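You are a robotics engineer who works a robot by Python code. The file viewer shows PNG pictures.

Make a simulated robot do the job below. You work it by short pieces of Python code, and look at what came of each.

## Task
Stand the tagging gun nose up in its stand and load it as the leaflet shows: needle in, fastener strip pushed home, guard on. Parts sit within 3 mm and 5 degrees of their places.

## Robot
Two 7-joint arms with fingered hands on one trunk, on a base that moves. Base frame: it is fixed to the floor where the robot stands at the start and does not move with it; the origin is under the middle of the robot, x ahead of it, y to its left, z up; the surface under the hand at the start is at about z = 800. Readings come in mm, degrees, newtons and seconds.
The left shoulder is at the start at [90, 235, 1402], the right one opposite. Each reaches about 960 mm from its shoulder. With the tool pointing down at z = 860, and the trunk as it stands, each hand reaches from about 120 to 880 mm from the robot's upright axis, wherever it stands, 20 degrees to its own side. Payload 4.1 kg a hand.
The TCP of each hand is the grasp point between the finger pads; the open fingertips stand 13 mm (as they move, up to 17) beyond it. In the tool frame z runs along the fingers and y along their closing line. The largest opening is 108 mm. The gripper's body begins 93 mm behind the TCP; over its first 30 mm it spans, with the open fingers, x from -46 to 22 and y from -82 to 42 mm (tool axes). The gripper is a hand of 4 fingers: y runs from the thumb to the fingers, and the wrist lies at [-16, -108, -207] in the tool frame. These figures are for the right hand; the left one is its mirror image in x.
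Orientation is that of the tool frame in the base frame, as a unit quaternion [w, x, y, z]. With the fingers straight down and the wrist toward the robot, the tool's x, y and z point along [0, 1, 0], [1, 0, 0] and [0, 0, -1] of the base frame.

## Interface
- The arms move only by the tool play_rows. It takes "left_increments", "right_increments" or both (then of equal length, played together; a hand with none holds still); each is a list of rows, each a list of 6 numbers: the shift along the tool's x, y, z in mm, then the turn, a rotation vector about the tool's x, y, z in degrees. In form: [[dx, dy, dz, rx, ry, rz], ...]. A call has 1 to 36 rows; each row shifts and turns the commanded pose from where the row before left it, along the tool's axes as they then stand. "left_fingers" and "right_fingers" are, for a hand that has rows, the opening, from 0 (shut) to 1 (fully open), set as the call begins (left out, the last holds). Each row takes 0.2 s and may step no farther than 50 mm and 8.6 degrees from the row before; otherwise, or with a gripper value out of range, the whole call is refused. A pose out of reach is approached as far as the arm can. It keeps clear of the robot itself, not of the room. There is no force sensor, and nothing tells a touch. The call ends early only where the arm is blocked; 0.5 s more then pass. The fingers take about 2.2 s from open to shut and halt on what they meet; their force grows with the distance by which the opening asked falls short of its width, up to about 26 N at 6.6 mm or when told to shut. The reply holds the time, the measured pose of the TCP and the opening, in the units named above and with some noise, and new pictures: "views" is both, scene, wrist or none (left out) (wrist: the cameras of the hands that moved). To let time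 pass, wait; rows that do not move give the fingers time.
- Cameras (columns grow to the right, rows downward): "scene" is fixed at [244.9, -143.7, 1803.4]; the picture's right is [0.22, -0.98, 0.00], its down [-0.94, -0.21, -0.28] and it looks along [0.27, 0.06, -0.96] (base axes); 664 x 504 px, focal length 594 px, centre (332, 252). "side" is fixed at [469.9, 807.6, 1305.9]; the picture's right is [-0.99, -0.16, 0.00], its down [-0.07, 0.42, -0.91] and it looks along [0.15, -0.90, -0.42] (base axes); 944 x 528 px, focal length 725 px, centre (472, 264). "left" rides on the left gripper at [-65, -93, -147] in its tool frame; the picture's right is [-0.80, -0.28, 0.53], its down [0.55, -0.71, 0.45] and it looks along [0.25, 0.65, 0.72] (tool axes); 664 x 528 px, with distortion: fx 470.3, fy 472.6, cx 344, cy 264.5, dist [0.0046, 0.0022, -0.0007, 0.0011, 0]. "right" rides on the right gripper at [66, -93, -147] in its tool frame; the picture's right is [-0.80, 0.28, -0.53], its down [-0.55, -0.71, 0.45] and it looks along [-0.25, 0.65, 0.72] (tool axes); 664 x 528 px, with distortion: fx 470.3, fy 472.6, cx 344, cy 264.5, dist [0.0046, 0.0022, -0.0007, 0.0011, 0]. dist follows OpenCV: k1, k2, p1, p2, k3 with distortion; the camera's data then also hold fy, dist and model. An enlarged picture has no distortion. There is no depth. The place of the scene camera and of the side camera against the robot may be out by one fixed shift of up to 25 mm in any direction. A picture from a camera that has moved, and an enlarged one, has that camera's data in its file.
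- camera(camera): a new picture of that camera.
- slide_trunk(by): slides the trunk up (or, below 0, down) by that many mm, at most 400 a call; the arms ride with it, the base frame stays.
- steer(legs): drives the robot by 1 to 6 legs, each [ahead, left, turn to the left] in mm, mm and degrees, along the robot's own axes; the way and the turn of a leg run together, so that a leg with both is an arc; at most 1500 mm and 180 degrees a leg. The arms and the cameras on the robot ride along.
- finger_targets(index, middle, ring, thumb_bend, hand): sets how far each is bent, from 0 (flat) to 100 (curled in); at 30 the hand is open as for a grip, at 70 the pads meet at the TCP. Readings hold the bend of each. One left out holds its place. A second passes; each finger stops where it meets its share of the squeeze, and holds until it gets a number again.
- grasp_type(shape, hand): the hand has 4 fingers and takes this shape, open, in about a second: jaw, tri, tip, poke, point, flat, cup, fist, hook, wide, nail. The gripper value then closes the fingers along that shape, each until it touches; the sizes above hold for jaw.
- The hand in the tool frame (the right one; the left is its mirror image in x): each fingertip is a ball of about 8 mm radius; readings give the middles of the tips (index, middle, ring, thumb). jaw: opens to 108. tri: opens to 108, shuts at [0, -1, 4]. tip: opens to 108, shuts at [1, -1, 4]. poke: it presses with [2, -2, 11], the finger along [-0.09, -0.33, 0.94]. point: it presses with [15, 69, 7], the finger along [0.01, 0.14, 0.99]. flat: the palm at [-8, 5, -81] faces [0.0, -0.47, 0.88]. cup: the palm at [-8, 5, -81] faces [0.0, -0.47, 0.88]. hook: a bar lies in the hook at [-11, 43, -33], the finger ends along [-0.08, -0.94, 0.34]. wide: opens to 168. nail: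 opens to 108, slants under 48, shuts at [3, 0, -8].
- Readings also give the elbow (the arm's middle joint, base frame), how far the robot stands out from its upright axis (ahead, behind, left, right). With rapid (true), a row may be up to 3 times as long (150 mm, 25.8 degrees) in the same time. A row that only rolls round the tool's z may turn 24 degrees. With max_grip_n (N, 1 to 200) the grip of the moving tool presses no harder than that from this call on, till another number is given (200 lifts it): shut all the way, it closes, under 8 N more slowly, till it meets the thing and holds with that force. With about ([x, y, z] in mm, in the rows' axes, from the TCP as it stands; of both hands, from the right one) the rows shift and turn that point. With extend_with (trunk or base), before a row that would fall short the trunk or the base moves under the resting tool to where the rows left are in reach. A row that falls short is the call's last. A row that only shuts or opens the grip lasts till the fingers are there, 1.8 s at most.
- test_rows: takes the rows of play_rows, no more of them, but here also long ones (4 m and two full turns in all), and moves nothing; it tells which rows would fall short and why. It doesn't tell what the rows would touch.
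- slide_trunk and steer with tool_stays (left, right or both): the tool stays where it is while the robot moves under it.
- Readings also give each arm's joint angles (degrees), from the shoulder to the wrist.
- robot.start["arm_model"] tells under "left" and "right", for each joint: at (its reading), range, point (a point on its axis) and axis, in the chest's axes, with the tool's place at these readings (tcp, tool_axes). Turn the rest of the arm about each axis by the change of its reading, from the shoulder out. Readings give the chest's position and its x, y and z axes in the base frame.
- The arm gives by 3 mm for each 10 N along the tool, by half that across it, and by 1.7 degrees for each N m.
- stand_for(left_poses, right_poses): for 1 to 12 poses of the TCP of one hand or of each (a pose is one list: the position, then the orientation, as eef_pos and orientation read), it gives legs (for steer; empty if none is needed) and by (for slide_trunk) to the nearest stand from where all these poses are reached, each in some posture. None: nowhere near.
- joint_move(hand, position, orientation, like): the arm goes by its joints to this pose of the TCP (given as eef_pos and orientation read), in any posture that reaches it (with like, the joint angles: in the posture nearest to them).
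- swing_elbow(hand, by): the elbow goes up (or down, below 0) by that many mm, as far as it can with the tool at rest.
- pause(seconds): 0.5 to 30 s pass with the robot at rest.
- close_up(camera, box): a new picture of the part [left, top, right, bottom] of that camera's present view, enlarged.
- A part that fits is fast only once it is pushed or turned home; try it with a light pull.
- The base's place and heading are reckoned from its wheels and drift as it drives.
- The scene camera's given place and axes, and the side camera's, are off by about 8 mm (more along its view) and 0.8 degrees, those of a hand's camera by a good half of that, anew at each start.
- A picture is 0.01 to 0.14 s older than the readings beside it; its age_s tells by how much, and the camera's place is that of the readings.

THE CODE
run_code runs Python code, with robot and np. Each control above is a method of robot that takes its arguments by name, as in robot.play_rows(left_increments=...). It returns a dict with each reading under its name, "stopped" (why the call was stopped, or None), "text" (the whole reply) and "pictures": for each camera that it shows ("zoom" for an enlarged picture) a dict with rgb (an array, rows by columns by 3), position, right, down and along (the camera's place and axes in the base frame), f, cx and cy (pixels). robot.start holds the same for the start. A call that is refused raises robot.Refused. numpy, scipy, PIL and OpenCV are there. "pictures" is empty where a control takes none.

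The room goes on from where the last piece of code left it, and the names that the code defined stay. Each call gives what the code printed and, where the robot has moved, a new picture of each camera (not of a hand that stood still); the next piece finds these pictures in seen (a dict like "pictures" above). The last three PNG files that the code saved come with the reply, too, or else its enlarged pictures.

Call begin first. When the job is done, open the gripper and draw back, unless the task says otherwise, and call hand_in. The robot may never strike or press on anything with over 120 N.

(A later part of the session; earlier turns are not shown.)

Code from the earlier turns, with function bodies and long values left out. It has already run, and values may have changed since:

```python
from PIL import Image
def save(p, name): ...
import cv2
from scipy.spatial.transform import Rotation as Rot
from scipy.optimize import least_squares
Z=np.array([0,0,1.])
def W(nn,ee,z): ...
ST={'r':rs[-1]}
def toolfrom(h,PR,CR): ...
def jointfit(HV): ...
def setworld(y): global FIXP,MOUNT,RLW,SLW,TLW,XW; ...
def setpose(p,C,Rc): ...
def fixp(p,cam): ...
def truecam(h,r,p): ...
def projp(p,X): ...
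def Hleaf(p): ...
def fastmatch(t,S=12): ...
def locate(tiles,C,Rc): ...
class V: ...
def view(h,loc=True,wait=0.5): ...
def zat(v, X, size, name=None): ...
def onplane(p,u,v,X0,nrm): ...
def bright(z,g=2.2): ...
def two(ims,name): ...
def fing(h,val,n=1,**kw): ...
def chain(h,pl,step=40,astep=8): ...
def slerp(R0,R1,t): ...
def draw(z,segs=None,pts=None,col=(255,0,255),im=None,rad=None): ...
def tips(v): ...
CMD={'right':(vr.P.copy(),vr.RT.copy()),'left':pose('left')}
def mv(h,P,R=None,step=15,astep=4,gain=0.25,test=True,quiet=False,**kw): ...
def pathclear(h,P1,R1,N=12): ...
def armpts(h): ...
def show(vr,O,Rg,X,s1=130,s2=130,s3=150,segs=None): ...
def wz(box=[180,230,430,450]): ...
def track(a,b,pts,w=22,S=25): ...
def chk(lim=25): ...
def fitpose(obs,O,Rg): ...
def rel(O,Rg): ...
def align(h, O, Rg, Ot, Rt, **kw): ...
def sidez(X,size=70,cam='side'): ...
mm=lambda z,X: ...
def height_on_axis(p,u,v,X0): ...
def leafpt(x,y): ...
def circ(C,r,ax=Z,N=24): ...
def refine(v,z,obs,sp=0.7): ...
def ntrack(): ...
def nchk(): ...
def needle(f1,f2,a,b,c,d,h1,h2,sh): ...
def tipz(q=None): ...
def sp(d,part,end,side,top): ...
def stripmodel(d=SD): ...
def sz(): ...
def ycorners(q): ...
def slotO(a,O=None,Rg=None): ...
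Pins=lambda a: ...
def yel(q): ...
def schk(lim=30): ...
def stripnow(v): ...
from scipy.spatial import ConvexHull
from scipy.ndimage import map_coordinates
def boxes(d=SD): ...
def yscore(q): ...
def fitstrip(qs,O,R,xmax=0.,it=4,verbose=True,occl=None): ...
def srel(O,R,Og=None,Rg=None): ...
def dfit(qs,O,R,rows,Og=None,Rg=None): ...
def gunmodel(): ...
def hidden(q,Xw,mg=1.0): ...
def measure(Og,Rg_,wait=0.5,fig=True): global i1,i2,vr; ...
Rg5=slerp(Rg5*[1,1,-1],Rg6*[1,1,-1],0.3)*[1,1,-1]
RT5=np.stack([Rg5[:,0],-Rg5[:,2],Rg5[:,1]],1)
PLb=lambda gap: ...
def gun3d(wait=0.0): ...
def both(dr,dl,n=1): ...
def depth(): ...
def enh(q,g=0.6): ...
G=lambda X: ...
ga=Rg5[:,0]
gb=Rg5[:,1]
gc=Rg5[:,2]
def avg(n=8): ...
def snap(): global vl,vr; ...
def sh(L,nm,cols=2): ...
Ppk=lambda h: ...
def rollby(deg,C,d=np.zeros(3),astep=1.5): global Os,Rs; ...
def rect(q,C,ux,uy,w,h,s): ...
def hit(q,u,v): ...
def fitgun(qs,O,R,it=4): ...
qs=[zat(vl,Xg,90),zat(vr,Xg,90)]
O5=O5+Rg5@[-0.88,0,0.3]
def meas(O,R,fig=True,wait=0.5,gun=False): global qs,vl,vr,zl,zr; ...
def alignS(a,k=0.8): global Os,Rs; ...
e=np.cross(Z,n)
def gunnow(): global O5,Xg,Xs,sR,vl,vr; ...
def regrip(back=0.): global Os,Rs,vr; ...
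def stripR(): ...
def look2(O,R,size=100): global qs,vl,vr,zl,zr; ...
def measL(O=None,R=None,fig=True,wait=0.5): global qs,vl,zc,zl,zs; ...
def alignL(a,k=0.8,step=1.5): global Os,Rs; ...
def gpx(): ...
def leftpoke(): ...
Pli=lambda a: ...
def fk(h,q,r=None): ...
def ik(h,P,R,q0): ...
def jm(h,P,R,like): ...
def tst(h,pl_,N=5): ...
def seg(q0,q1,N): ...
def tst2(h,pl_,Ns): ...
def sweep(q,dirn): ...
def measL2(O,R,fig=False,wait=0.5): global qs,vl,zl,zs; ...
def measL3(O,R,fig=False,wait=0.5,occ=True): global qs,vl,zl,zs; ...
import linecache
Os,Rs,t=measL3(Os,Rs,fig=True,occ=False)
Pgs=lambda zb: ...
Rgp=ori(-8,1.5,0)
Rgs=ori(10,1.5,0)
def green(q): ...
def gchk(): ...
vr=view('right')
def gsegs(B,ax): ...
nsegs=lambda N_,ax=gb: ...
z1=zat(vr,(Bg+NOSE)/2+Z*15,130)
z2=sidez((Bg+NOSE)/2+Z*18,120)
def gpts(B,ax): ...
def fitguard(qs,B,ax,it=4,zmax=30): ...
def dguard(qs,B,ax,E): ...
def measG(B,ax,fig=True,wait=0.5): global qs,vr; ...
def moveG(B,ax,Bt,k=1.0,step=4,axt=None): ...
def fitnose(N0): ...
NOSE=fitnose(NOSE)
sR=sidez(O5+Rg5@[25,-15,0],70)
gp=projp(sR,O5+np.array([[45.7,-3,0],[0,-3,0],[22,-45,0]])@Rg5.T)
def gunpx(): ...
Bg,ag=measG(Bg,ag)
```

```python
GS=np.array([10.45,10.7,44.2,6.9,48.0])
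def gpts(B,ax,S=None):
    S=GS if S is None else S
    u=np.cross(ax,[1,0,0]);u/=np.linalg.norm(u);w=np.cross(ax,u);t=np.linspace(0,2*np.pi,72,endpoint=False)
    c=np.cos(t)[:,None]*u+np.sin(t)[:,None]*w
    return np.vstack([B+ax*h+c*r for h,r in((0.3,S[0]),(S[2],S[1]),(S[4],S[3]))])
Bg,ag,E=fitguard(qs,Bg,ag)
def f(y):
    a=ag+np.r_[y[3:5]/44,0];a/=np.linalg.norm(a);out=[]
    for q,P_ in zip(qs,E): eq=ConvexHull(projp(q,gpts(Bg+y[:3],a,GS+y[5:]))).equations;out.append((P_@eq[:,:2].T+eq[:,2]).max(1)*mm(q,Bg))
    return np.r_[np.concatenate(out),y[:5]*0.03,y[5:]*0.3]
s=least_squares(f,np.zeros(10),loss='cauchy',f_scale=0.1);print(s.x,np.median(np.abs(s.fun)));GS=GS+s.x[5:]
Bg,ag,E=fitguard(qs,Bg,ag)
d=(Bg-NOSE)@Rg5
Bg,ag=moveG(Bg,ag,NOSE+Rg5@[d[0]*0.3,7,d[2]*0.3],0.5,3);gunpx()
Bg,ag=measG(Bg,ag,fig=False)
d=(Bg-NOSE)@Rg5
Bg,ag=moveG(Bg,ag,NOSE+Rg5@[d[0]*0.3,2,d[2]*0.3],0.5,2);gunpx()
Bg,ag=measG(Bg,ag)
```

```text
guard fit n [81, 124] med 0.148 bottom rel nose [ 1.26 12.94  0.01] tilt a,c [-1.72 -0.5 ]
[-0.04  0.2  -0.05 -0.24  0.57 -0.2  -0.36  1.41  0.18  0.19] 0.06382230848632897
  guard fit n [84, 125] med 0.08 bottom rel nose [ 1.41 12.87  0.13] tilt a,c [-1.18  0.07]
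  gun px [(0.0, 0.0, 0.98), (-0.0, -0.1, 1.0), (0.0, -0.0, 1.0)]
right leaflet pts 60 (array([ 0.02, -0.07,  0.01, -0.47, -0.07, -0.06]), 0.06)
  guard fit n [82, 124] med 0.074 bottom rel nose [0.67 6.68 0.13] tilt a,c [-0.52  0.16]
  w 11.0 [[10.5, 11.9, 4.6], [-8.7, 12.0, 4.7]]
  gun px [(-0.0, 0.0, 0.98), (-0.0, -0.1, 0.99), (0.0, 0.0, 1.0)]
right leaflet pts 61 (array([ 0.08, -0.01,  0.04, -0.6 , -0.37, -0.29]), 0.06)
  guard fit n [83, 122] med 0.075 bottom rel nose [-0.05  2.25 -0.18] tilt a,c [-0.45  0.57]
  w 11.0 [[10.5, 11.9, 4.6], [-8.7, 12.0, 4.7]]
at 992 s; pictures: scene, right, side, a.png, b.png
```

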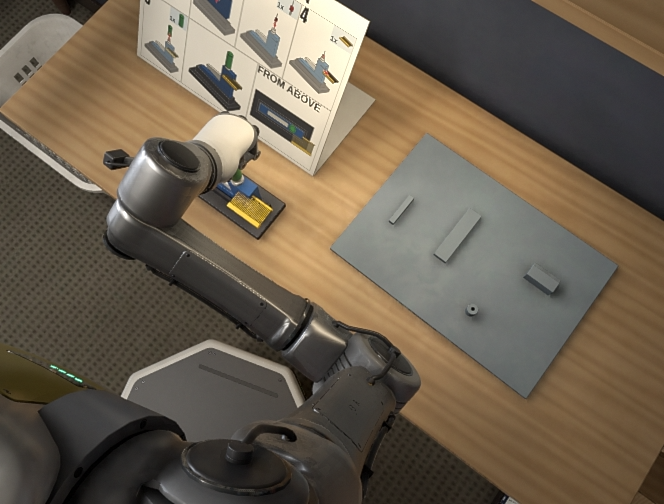

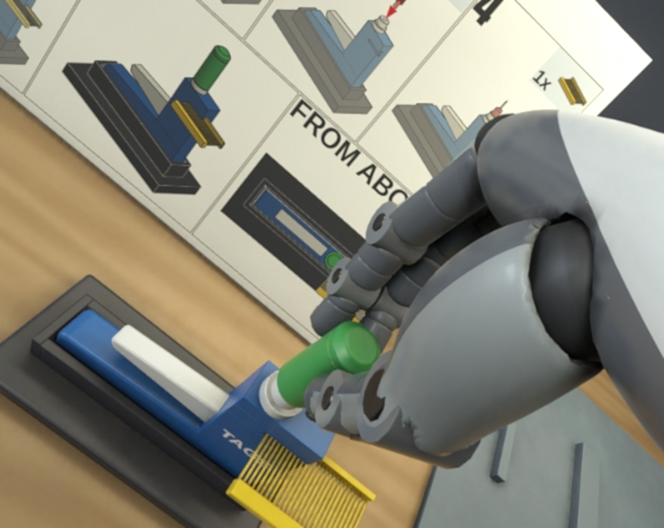

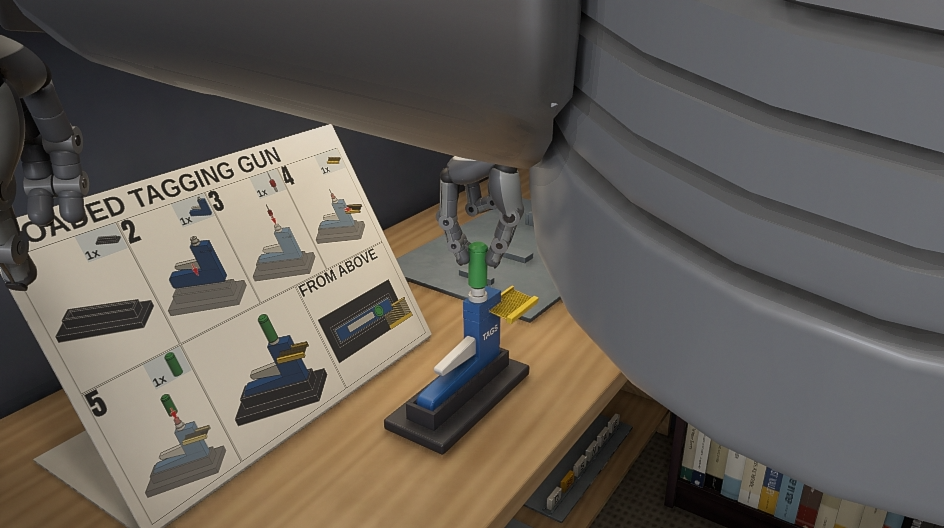

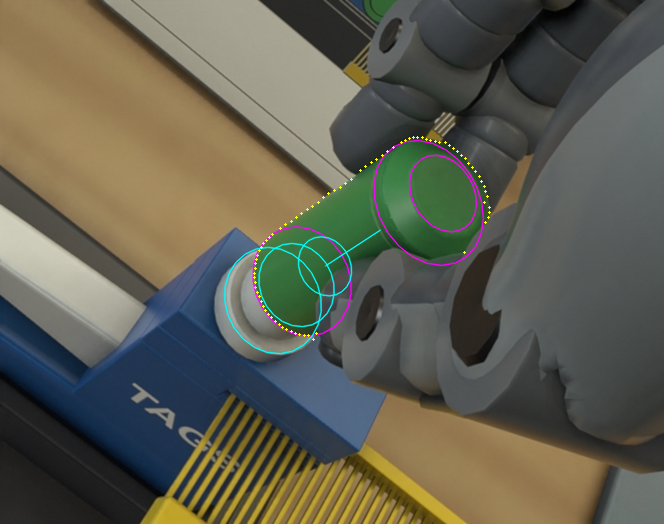

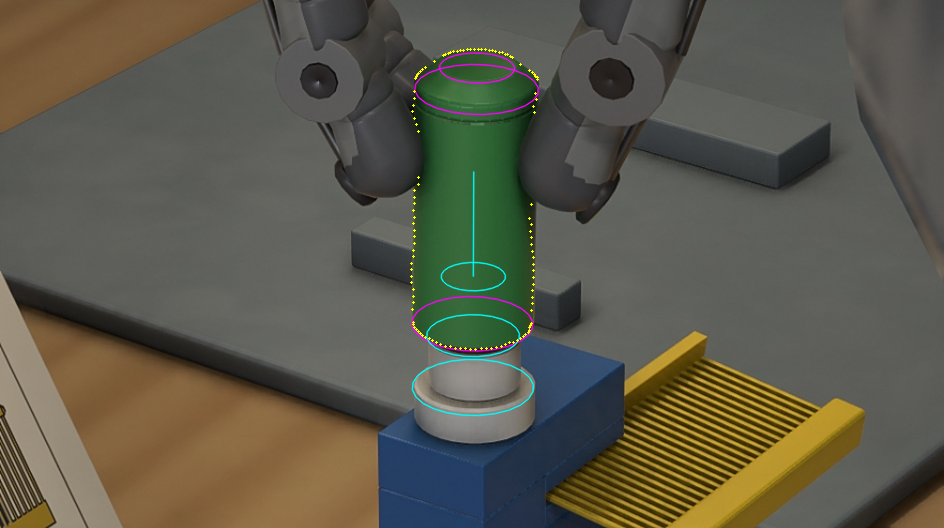

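```python
import io,contextlib
def gstep(dz,lat=0.5,fig=False):
    global Bg,ag
    d=(Bg-NOSE)@Rg5;dl=Rg5@[-d[0]*lat,dz,-d[2]*lat];both(dl,0*ga,max(1,int(abs(dz)+0.5)))
    with contextlib.redirect_stdout(io.StringIO()): Bg,ag=measG(Bg+dl*0.7,ag,fig=fig)
    d=(Bg-NOSE)@Rg5
    print('cmd z',round(CMD['right'][0][2],1),'tcp',ST['r']['right_eef_pos'][2],'true',round(vr.P[2],1),'bottom',np.round(d,2),'tilt',np.round(np.degrees((ag@Rg5)[[0,2]]),1),'in hand z',round((vr.RT.T@(Bg-vr.P))[2],1),'w',ST['r']['right_grip_width'],end='');gunpx();return d
last=2.25
for i in range(6):
    d=gstep(-2,0.4,fig=True)
    if last-d[1]<0.7: print('resistance');break
    last=d[1]
```

```text
cmd z 969.5 tcp 969.9 true 969.3 bottom [ 0.65  0.54 -0.08] tilt [-0.3  0.7] in hand z 36.7 w 11.0  gun px [(0.0, 0.0, 0.98), (-0.0, -0.1, 0.99), (0.0, -0.0, 1.0)]
cmd z 967.5 tcp 968.8 true 967.4 bottom [-0.11 -1.28  0.27] tilt [-0.4  0.6] in hand z 36.6 w 11.0  gun px [(0.0, 0.1, 0.98), (-0.1, -0.1, 0.99), (0.0, -0.0, 1.0)]
cmd z 965.5 tcp 966.0 true 965.2 bottom [-0.94 -2.97  0.12] tilt [0.9 1.5] in hand z 36.1 w 12.5  gun px [(0.2, 0.0, 0.97), (0.1, -0.0, 0.99), (0.2, 0.1, 1.0)]
cmd z 963.5 tcp 962.2 true 962.9 bottom [ 0.15 -5.5   0.72] tilt [0.9 0.6] in hand z 36.3 w 11.4  gun px [(1.0, 0.4, 0.97), (0.8, -0.2, 0.99), (0.5, 0.0, 0.97)]
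cmd z 961.5 tcp 960.6 true 960.7 bottom [ 0.25 -7.81  0.01] tilt [0.3 0.4] in hand z 36.5 w 11.4  gun px [(0.0, 0.1, 0.98), (-0.0, -0.2, 0.99), (0.1, 0.0, 1.0)]
cmd z 959.5 tcp 958.8 true 959.3 bottom [-0.5  -9.1  -0.24] tilt [0.2 0.3] in hand z 36.3 w 11.4  gun px [(0.3, 0.1, 0.97), (0.2, 0.0, 0.99), (0.2, 0.1, 0.99)]
at 1001 s; pictures: scene, right, side, a.png, b.png
```

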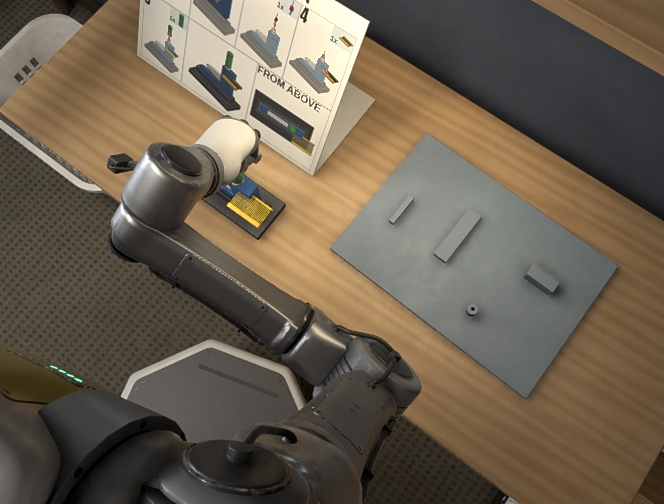

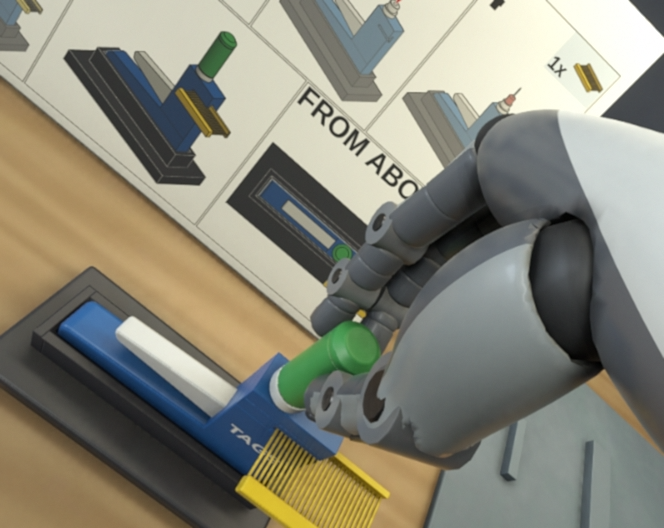

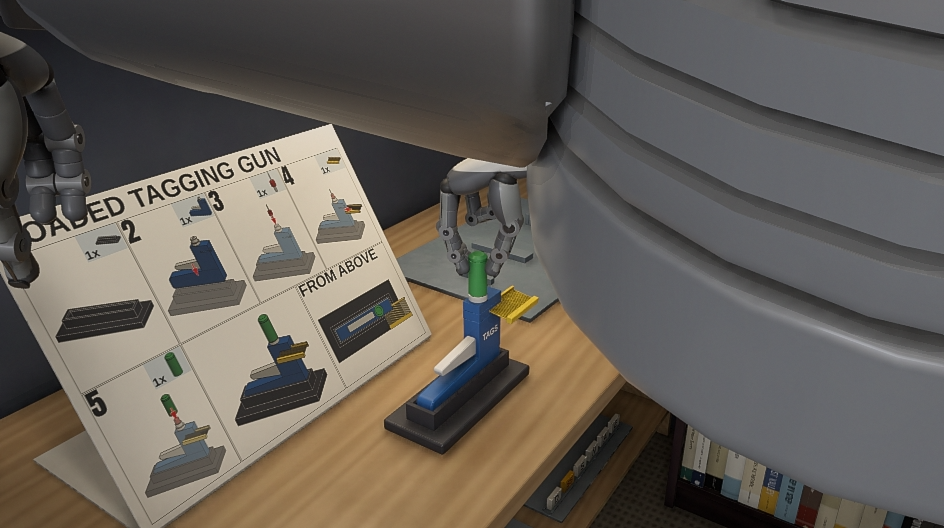

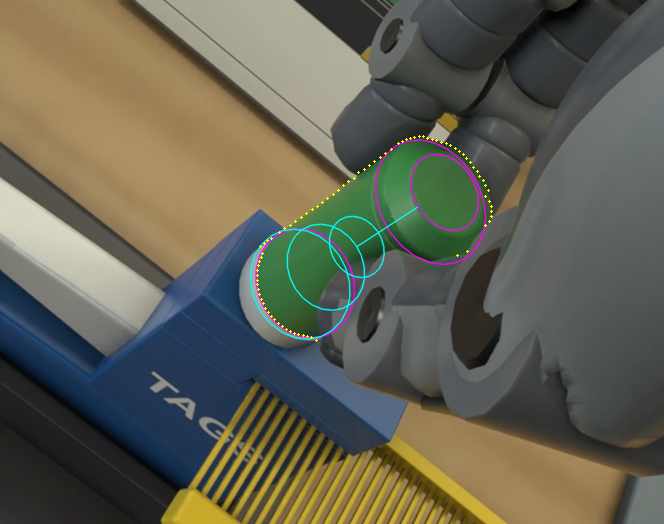

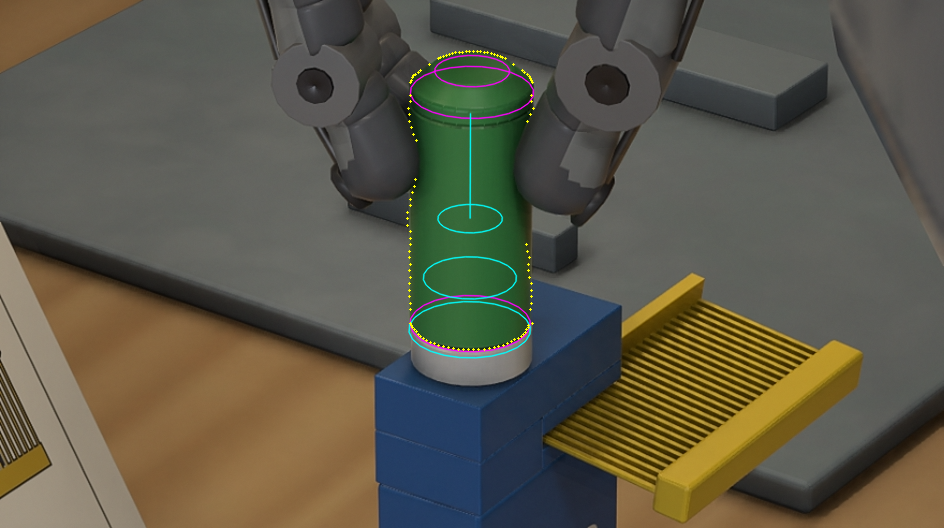

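```python
ims=[]
for dz in (-1.2,-1.2,-1.2):
    d=gstep(dz,0.0,fig=False);ims.append(sidez(NOSE-Z*5,60))
for dz in (3,1.2,1.2):
    d=gstep(dz,0.0,fig=False);ims.append(sidez(NOSE-Z*5,60))
Image.fromarray(np.hstack([q['rgb'][60:460,360:600] for q in ims])).save('a.png')
```

```text
cmd z 958.3 tcp 958.4 true 958.9 bottom [-0.65 -9.1   0.08] tilt [0.4 0.4] in hand z 36.0 w 11.3  gun px [(2.1, 0.3, 0.97), (1.9, 0.0, 0.98), (1.4, 0.4, 0.98)]
cmd z 957.1 tcp 959.2 true 958.4 bottom [-0.57 -9.13 -0.2 ] tilt [0.8 0.3] in hand z 35.4 w 11.4  gun px [(0.2, 0.1, 0.97), (0.2, 0.2, 0.98), (0.3, 0.3, 0.98)]
cmd z 955.9 tcp 958.8 true 958.0 bottom [-0.56 -9.14 -0.38] tilt [0.8 0.3] in hand z 35.1 w 11.5  gun px [(-0.7, -0.1, 0.96), (-0.8, -0.0, 0.98), (-0.3, -0.1, 0.99)]
cmd z 958.9 tcp 958.3 true 959.1 bottom [-0.24 -9.08 -0.11] tilt [1.  0.6] in hand z 36.0 w 11.3  gun px [(1.1, 0.4, 0.97), (0.7, -0.2, 0.98), (0.5, 0.2, 0.97)]
cmd z 960.1 tcp 958.8 true 959.5 bottom [ 0.12 -8.8   0.08] tilt [0.3 0.9] in hand z 36.3 w 11.3  gun px [(0.4, 0.1, 0.97), (0.3, 0.1, 0.98), (0.4, 0.2, 0.98)]
cmd z 961.3 tcp 961.6 true 960.7 bottom [ 0.05 -7.6  -0.28] tilt [0.3 0.7] in hand z 36.3 w 11.3  gun px [(0.3, 0.0, 0.96), (0.2, 0.1, 0.99), (0.3, 0.1, 0.98)]
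at 1008 s; pictures: scene, side, a.png
```

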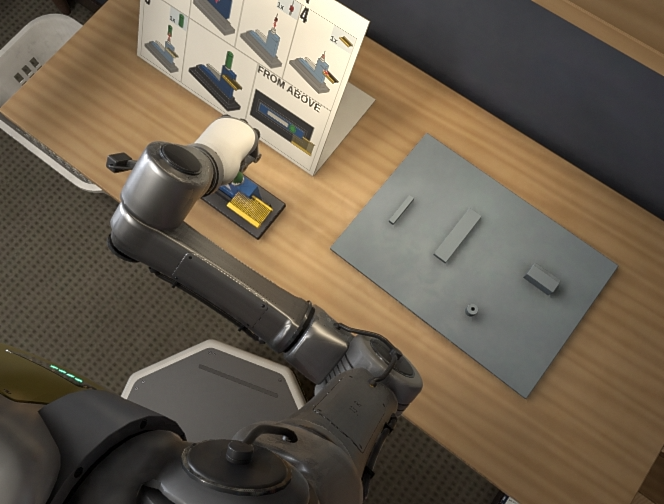

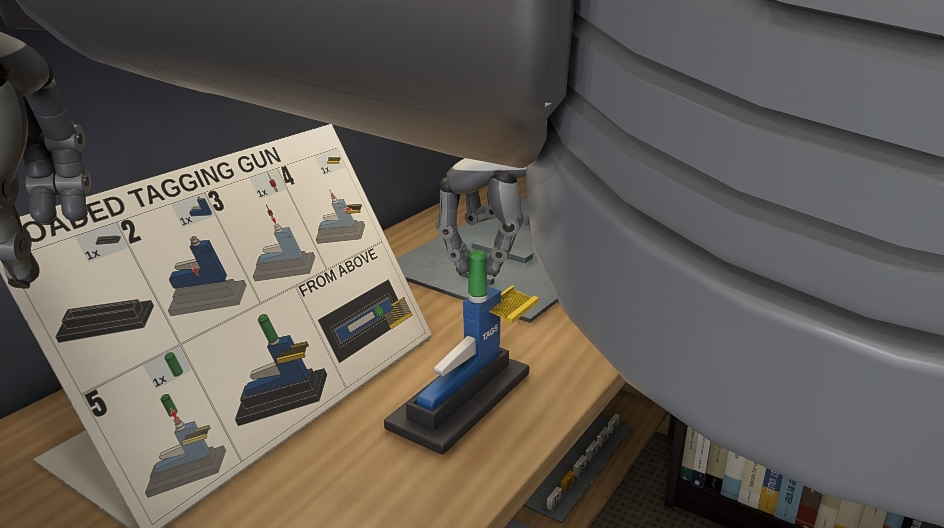

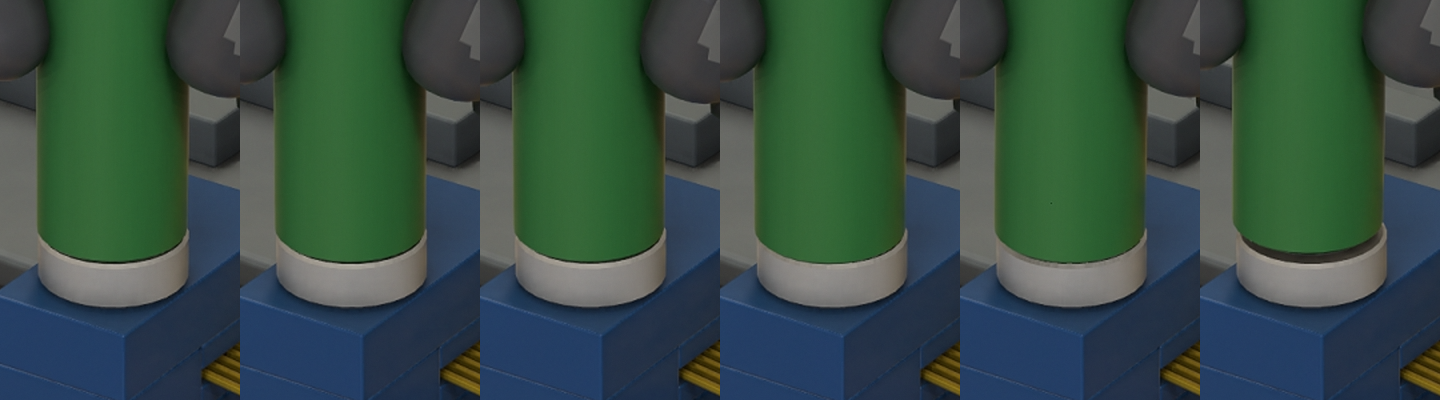

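```python
d=gstep(-2.0,0.3)
fing('right',0.0,max_grip_n=14)
ims=[]
for dz in (-2,-2,-2,-1.5):
    d=gstep(dz,0.0,fig=False);ims.append(sidez(NOSE-Z*5,60))
    if ST['r']['right_grip_width']<7: break
z0=CMD['right'][0][2]
for dz in (958.6-z0,1.3,1.3):
    d=gstep(dz,0.0,fig=False);ims.append(sidez(NOSE-Z*5,60))
Image.fromarray(np.hstack([q['rgb'][60:460,370:590] for q in ims])).save('a.png')
```

```text
cmd z 959.3 tcp 959.2 true 959.1 bottom [-0.13 -9.07  0.27] tilt [0.6 0.4] in hand z 36.1 w 11.3  gun px [(-0.1, -0.2, 0.97), (0.0, -0.5, 0.98), (0.1, -0.2, 1.0)]
open 0.0 11.6 [67.0, 68.0, 100.0, 63.0] [[9.6, 9.9, 4.0], [-10.0, 10.4, 4.1], [-26.8, -4.2, -70.7], [-0.7, -16.7, 3.4]]
cmd z 957.3 tcp 958.4 true 958.5 bottom [-0.41 -9.13 -0.03] tilt [0.8 0.5] in hand z 35.6 w 10.0  gun px [(1.9, 0.7, 0.96), (1.2, 0.6, 0.98), (1.0, 0.5, 0.99)]
cmd z 955.3 tcp 958.7 true 958.1 bottom [-0.28 -9.13 -0.35] tilt [0.9 0.4] in hand z 35.2 w 10.6  gun px [(-0.0, -0.0, 0.97), (-0.7, 0.0, 0.98), (-0.2, -0.0, 0.99)]
cmd z 953.3 tcp 958.4 true 957.6 bottom [-0.25 -9.11 -0.35] tilt [1.  0.5] in hand z 34.6 w 10.9  gun px [(-0.7, -0.0, 0.96), (-1.0, -0.2, 0.98), (-0.5, 0.2, 0.97)]
cmd z 951.8 tcp 957.5 true 957.0 bottom [-0.27 -9.07 -0.24] tilt [1.1 0.5] in hand z 33.9 w 11.3  gun px [(-0.4, -0.0, 0.96), (-0.9, -0.0, 0.98), (-0.5, 0.0, 0.97)]
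cmd z 958.6 tcp 958.4 true 958.6 bottom [-0.41 -8.97 -0.12] tilt [0.9 0.4] in hand z 35.5 w 11.3  gun px [(-0.4, -0.7, 0.96), (-1.2, -1.1, 0.98), (-0.4, -0.7, 0.97)]
cmd z 959.9 tcp 960.4 true 959.4 bottom [-0.41 -8.46 -0.17] tilt [0.8 0.6] in hand z 35.7 w 10.3  gun px [(-0.0, -3.6, 0.97), (-2.3, -5.3, 0.98), (-1.9, -4.3, 0.99)]
cmd z 961.2 tcp 960.9 true 960.3 bottom [-0.61 -7.5  -0.59] tilt [1.  0.3] in hand z 35.7 w 10.4  gun px [(-1.9, -11.3, 0.95), (-3.8, -12.9, 0.99), (-1.6, -12.0, 0.98)]
at 1021 s; pictures: scene, side, a.png
```

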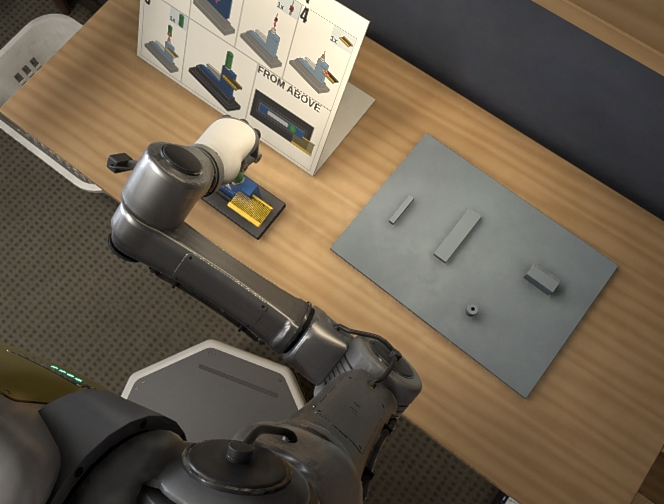

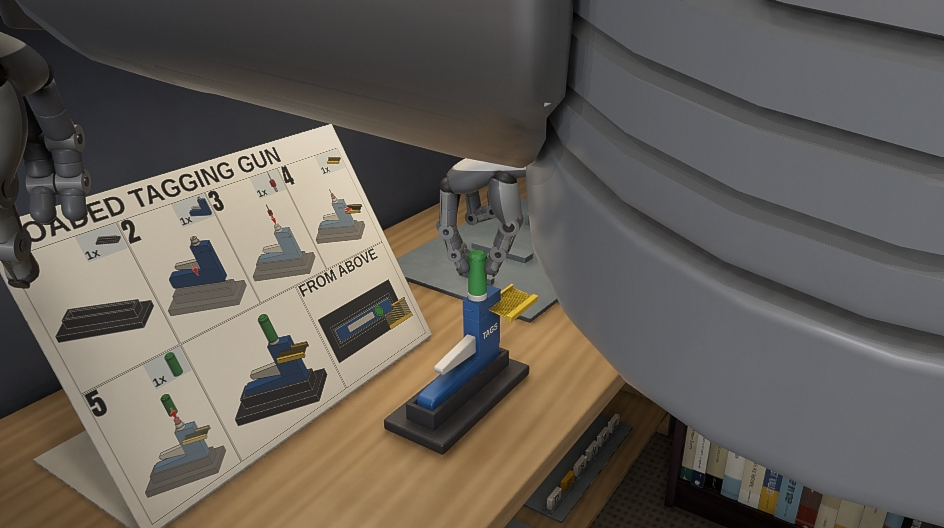

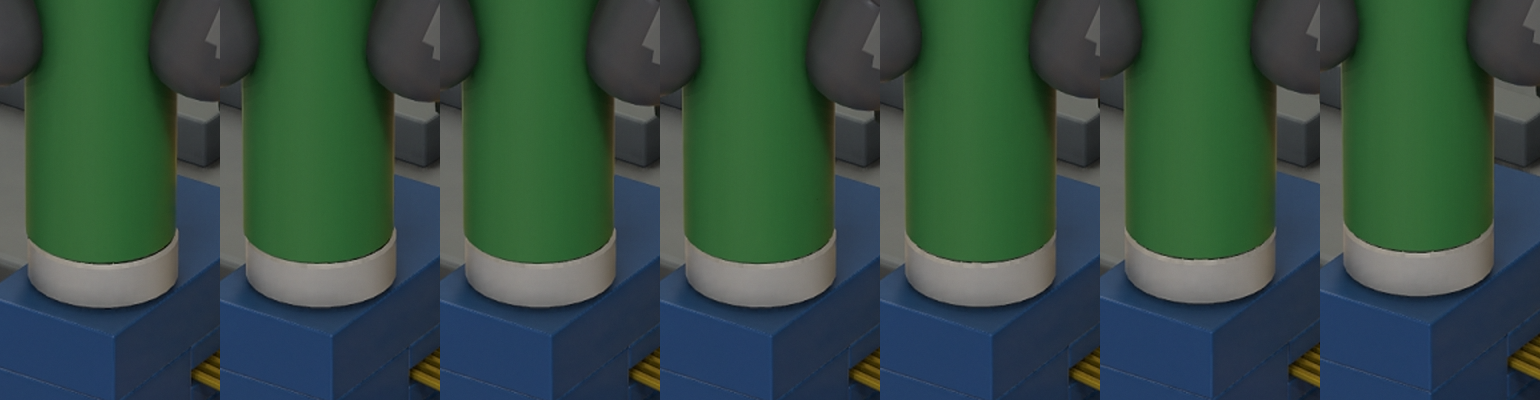

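```python
d=gstep(-1.6,0.0);d=gstep(-1.4,0.0)
fing('right',0.0,max_grip_n=5)
fing('right',0.4);gunpx()
mv('right',CMD['right'][0]+Z*40,gain=0,step=6)
Bg,ag=measG(Bg,ag,fig=False);gunpx()
Xc=slotO(24.5)+RT5@[-22,-14,0];qs=[zat(vr,Xc,100),sidez(Xc,75)]
O_,R_,rows=fitstrip(qs,Os,Rs,it=6,occl=lambda qi,bi,X:hidden(qs[qi],Os+Rs@X));srel(O_,R_);dfit(qs,O_,R_,rows)
```

```text
cmd z 959.6 tcp 960.2 true 959.1 bottom [-0.64 -8.71 -0.47] tilt [0.9 0.4] in hand z 35.7 w 10.4  gun px [(-1.0, -3.3, 0.96), (-3.2, -4.9, 0.98), (-1.9, -4.0, 0.99)]
cmd z 958.2 tcp 958.8 true 958.6 bottom [-0.89 -8.93  0.22] tilt [0.9 0.7] in hand z 35.5 w 10.5  gun px [(3.5, -1.1, 0.96), (1.7, -2.5, 0.98), (1.6, -2.1, 0.97)]
open 0.0 10.5 [67.0, 68.0, 100.0, 63.0] [[8.8, 10.5, 4.9], [-9.3, 10.8, 3.6], [-27.3, -5.4, -71.1], [-0.8, -18.4, 2.1]]
open 0.4 43.2 [54.0, 54.0, 95.0, 54.0] [[10.2, 28.7, 4.4], [-8.5, 29.4, 4.1], [-27.5, -8.7, -60.1], [-3.6, -31.2, 2.6]]
  gun px [(1.0, -2.2, 0.97), (-0.4, -3.1, 0.97), (0.2, -2.3, 0.99)]
right at [575.3  91.6 997.1] err [ 4.3  1.3 -1.1] [ 0.59 -0.21 -0.28] q [23, 13, -63, 121, -12, -107, 73] w 43.2
right leaflet pts 73 (array([ 0.08,  0.05, -0.02, -0.19, -0.6 ,  0.66]), 0.06)
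  guard fit n [91, 142] med 0.073 bottom rel nose [-0.85 -9.02 -0.26] tilt a,c [0.41 0.23]
  w 43.2 [[10.2, 28.7, 4.4], [-8.5, 29.4, 4.1]]
  gun px [(1.0, -2.2, 0.97), (-0.3, -3.0, 0.99), (0.2, -2.3, 0.99)]
  strip fit n [36, 46] med 0.058
  nose along/out/up [24.59 -0.06  0.82]  rot about e,n,z [-7.64  0.83  0.34]
at 1028 s; pictures: scene, right, side, a.png, b.png
```

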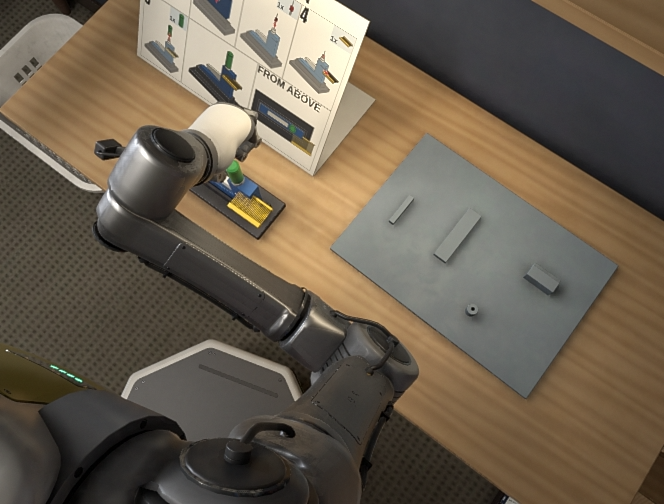

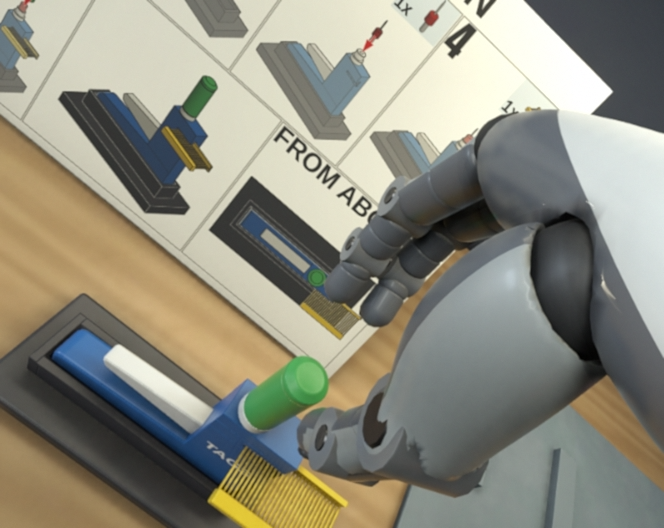

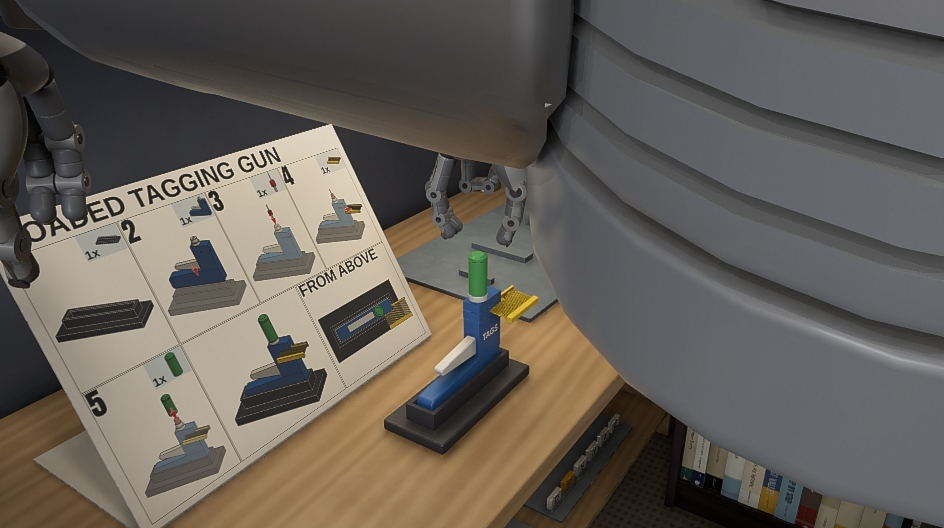

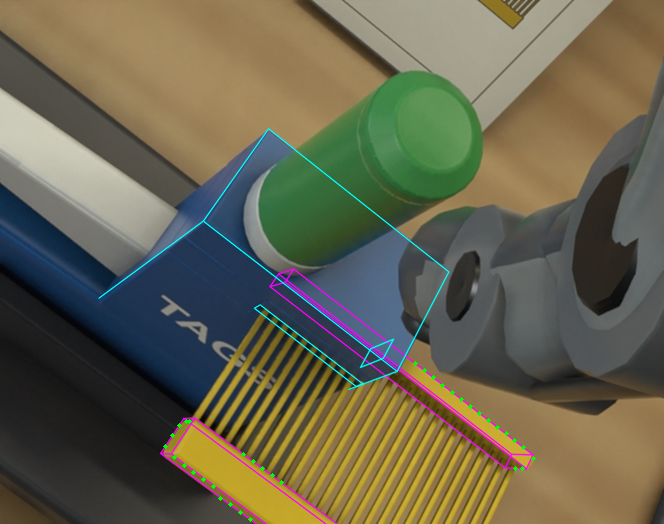

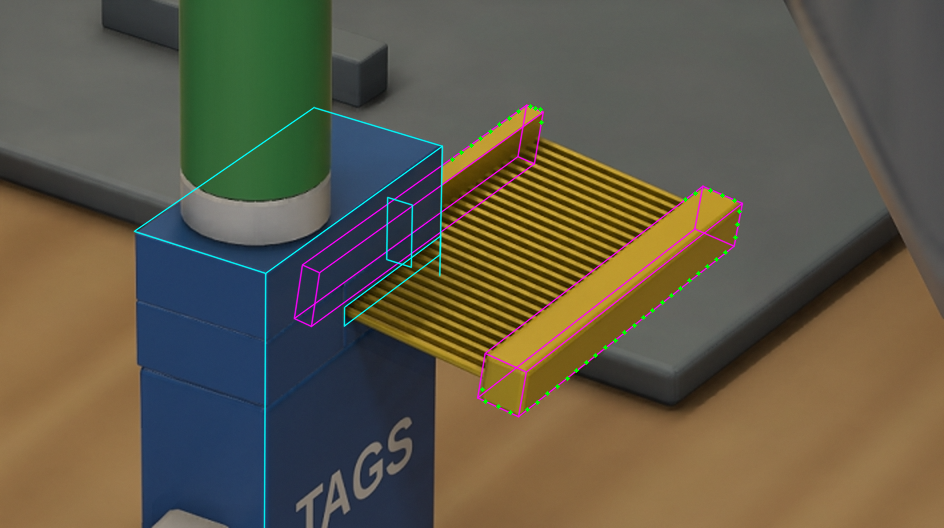

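```python
a=robot.close_up(camera='right',box=[335,0,445,90])['pictures']['zoom'];b=robot.close_up(camera='right',box=[130,60,240,210])['pictures']['zoom']
c=robot.close_up(camera='left',box=[430,30,540,120])['pictures']['zoom'];d=robot.close_up(camera='left',box=[425,315,535,400])['pictures']['zoom']
sh([a,c,d,b],'a.png')
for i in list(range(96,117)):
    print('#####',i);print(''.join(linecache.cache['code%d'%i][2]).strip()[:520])
```

```text
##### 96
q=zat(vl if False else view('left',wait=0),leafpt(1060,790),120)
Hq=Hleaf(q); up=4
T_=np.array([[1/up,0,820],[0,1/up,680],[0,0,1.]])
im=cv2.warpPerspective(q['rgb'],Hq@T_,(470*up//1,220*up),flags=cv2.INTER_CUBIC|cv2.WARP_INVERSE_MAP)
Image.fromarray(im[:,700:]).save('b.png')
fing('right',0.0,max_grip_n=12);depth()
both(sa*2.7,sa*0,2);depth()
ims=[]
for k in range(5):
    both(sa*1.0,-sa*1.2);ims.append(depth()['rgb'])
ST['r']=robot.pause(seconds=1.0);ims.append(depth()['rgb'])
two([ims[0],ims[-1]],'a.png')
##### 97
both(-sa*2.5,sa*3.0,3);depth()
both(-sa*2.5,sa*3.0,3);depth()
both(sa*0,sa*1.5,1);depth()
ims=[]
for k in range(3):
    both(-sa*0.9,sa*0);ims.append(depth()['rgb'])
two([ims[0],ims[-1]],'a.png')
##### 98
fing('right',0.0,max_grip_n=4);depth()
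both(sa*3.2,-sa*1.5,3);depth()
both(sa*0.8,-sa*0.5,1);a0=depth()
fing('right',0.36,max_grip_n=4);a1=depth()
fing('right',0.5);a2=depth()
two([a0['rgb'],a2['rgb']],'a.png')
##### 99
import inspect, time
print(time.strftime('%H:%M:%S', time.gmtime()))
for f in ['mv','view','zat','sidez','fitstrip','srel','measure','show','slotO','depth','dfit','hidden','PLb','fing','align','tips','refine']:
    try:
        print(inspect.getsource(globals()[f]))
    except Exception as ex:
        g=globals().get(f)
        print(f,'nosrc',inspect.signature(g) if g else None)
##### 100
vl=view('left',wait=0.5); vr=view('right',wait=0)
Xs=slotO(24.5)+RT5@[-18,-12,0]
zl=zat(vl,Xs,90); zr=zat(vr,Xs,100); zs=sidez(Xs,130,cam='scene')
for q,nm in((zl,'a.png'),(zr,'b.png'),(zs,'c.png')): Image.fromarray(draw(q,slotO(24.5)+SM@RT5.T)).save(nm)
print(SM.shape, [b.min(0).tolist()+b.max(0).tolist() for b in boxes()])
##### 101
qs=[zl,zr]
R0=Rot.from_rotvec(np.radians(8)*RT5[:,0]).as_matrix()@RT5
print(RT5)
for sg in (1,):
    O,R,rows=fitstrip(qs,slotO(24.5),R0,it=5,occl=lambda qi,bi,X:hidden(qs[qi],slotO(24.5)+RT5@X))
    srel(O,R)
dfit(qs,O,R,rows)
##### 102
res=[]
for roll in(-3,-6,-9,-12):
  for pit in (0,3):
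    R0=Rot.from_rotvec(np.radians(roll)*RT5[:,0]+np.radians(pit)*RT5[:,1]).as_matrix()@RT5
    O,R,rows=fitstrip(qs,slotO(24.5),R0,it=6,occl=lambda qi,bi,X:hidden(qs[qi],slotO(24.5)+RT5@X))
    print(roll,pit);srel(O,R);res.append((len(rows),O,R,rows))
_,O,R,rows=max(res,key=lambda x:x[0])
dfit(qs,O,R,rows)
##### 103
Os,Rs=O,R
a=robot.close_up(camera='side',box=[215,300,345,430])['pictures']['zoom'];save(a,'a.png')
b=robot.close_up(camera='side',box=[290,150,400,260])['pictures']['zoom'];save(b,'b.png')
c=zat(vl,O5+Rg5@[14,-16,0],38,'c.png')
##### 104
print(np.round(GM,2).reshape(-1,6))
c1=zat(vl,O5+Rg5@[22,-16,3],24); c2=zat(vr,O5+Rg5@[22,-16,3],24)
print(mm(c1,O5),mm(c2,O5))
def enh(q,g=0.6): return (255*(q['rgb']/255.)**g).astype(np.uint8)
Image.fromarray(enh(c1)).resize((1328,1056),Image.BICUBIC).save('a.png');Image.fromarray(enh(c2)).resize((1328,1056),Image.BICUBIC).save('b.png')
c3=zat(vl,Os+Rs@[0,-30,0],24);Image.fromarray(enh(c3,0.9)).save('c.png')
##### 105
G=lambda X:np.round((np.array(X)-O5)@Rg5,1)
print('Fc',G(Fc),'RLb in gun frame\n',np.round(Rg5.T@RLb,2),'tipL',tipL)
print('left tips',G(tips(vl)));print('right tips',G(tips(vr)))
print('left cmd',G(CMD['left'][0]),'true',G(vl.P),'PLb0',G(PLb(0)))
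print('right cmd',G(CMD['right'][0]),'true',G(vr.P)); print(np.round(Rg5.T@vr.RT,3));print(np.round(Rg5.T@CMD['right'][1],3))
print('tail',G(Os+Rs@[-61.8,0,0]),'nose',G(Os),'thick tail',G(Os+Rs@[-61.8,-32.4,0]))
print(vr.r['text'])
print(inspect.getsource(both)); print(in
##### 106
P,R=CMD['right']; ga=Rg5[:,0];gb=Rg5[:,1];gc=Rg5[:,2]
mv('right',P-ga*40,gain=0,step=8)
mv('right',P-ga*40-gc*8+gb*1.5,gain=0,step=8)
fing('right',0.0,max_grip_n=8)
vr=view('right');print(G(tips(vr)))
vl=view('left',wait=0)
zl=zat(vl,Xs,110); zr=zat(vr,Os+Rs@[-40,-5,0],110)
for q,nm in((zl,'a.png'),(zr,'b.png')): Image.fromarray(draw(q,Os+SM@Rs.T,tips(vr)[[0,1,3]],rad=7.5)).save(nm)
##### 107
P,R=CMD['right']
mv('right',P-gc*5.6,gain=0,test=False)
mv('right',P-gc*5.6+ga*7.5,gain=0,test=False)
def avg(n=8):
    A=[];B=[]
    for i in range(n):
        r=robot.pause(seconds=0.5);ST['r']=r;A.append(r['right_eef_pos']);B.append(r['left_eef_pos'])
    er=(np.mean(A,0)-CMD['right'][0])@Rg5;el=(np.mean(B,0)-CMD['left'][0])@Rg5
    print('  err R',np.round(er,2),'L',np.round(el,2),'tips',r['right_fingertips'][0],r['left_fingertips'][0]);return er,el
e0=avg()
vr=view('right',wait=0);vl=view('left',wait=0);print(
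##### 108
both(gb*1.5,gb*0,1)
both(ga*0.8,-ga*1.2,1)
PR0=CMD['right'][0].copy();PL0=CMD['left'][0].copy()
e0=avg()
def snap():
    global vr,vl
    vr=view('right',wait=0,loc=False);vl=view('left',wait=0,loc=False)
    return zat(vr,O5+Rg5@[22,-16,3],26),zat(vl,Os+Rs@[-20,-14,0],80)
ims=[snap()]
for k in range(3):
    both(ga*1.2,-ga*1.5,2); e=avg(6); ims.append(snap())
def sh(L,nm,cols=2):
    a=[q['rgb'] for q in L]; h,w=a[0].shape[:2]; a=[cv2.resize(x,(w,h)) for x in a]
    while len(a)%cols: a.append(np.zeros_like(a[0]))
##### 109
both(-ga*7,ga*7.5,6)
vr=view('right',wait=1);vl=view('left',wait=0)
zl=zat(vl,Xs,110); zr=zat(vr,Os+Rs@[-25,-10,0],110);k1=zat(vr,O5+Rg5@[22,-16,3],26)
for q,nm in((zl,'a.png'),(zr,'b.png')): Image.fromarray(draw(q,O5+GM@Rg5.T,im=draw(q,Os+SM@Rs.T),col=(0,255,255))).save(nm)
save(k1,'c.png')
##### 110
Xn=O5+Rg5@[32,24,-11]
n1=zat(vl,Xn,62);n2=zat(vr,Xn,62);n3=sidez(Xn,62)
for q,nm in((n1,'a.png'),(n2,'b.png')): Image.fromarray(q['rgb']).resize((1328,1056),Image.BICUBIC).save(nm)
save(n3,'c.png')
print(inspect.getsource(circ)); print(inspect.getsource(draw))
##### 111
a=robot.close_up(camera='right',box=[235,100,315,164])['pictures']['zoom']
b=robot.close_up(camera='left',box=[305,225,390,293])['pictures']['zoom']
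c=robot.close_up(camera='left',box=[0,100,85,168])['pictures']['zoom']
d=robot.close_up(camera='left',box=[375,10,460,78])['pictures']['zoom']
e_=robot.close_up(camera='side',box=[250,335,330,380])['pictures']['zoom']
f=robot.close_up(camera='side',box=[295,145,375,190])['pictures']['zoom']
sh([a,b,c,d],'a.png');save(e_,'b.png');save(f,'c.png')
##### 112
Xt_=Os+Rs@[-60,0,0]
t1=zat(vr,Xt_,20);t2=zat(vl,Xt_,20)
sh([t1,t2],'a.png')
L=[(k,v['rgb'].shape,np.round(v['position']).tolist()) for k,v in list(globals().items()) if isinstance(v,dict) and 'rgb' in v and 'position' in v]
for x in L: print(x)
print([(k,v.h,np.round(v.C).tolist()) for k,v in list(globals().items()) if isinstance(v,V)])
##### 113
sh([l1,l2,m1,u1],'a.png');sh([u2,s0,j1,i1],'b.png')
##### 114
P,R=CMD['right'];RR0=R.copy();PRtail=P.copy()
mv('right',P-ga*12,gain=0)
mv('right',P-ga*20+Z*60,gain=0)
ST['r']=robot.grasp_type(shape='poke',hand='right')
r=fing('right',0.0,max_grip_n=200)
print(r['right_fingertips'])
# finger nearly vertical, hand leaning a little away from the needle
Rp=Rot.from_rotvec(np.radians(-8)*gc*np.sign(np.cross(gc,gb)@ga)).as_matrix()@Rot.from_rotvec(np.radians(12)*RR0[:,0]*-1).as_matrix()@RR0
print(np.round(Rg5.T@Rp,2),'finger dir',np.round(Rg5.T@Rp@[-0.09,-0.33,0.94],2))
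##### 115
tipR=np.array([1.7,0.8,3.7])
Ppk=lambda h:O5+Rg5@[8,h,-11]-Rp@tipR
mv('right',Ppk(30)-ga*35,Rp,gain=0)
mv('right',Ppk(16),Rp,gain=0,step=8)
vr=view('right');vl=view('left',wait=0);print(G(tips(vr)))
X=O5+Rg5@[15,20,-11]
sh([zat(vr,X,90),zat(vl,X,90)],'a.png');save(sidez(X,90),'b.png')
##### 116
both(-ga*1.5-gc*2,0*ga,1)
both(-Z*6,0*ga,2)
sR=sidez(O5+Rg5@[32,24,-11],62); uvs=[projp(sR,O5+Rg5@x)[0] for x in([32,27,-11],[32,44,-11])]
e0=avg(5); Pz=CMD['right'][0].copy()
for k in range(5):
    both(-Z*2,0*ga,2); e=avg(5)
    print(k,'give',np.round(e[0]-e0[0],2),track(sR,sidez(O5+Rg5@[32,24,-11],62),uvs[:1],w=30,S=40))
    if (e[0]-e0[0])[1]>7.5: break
at 1028 s; pictures: a.png
```

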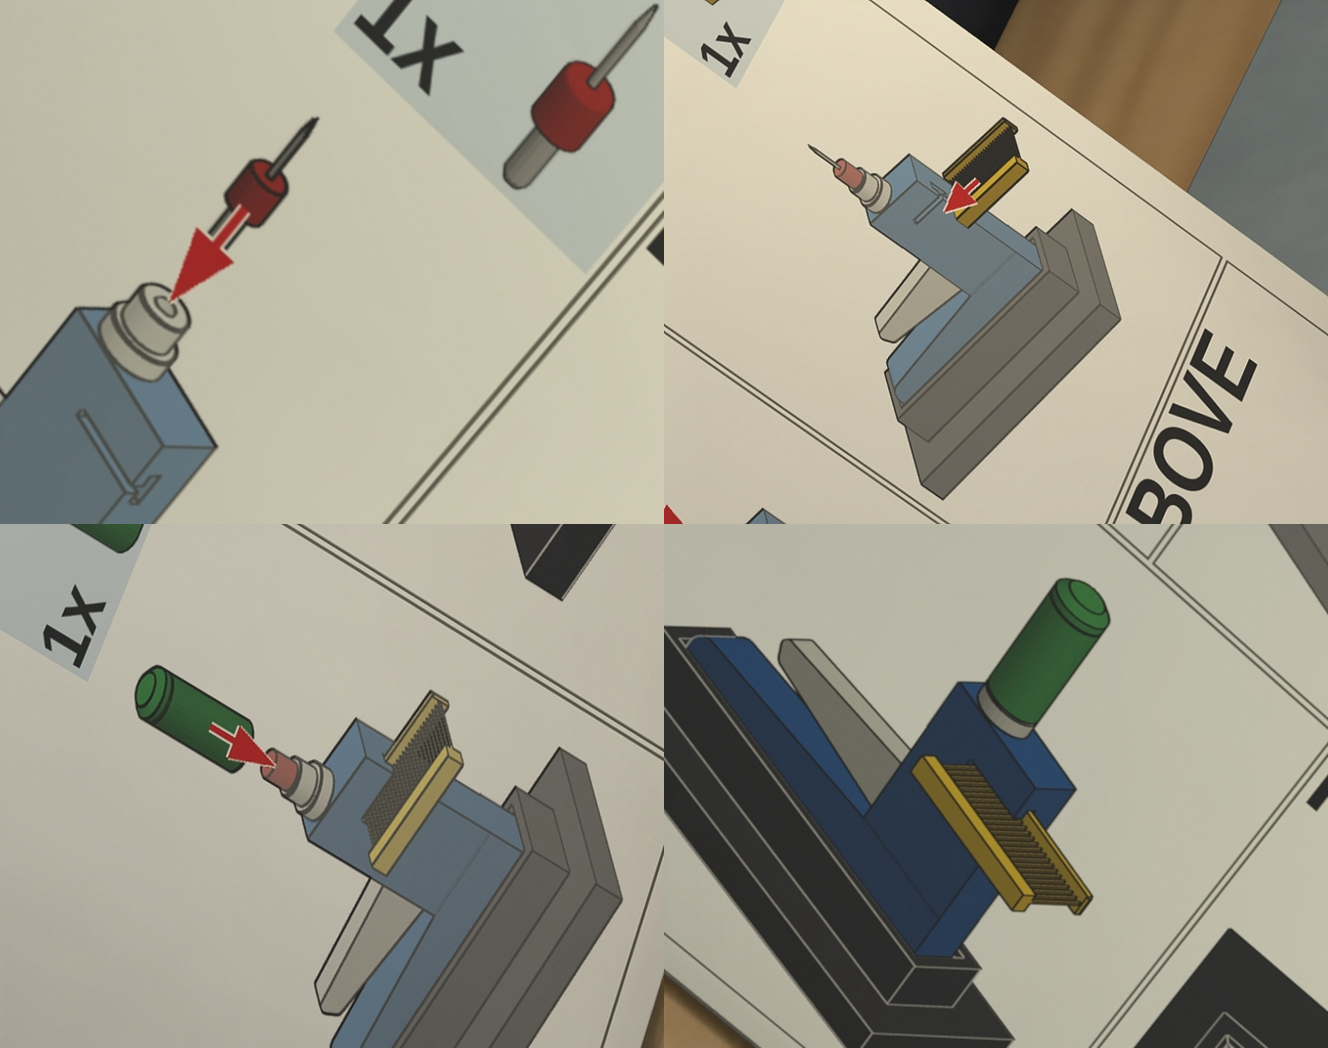

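```python
cu=lambda cam,b:robot.close_up(camera=cam,box=b)['pictures']['zoom']
a=cu('right',[180,140,235,184]);b=cu('right',[320,305,375,349]);c=cu('left',[415,2,465,42]);d=cu('left',[462,42,512,82])
sh([a,b,c,d],'a.png')
Xt_=O_+R_@[-60,0,0]
t1=cu('right',[315,480,375,528]);t2=cu('side',[505,275,560,306]);t3=cu('scene',[250,195,290,225])
sh([t1,t3],'b.png');save(t2,'c.png')
```

```text
at 1028 s; pictures: a.png, b.png, c.png
```

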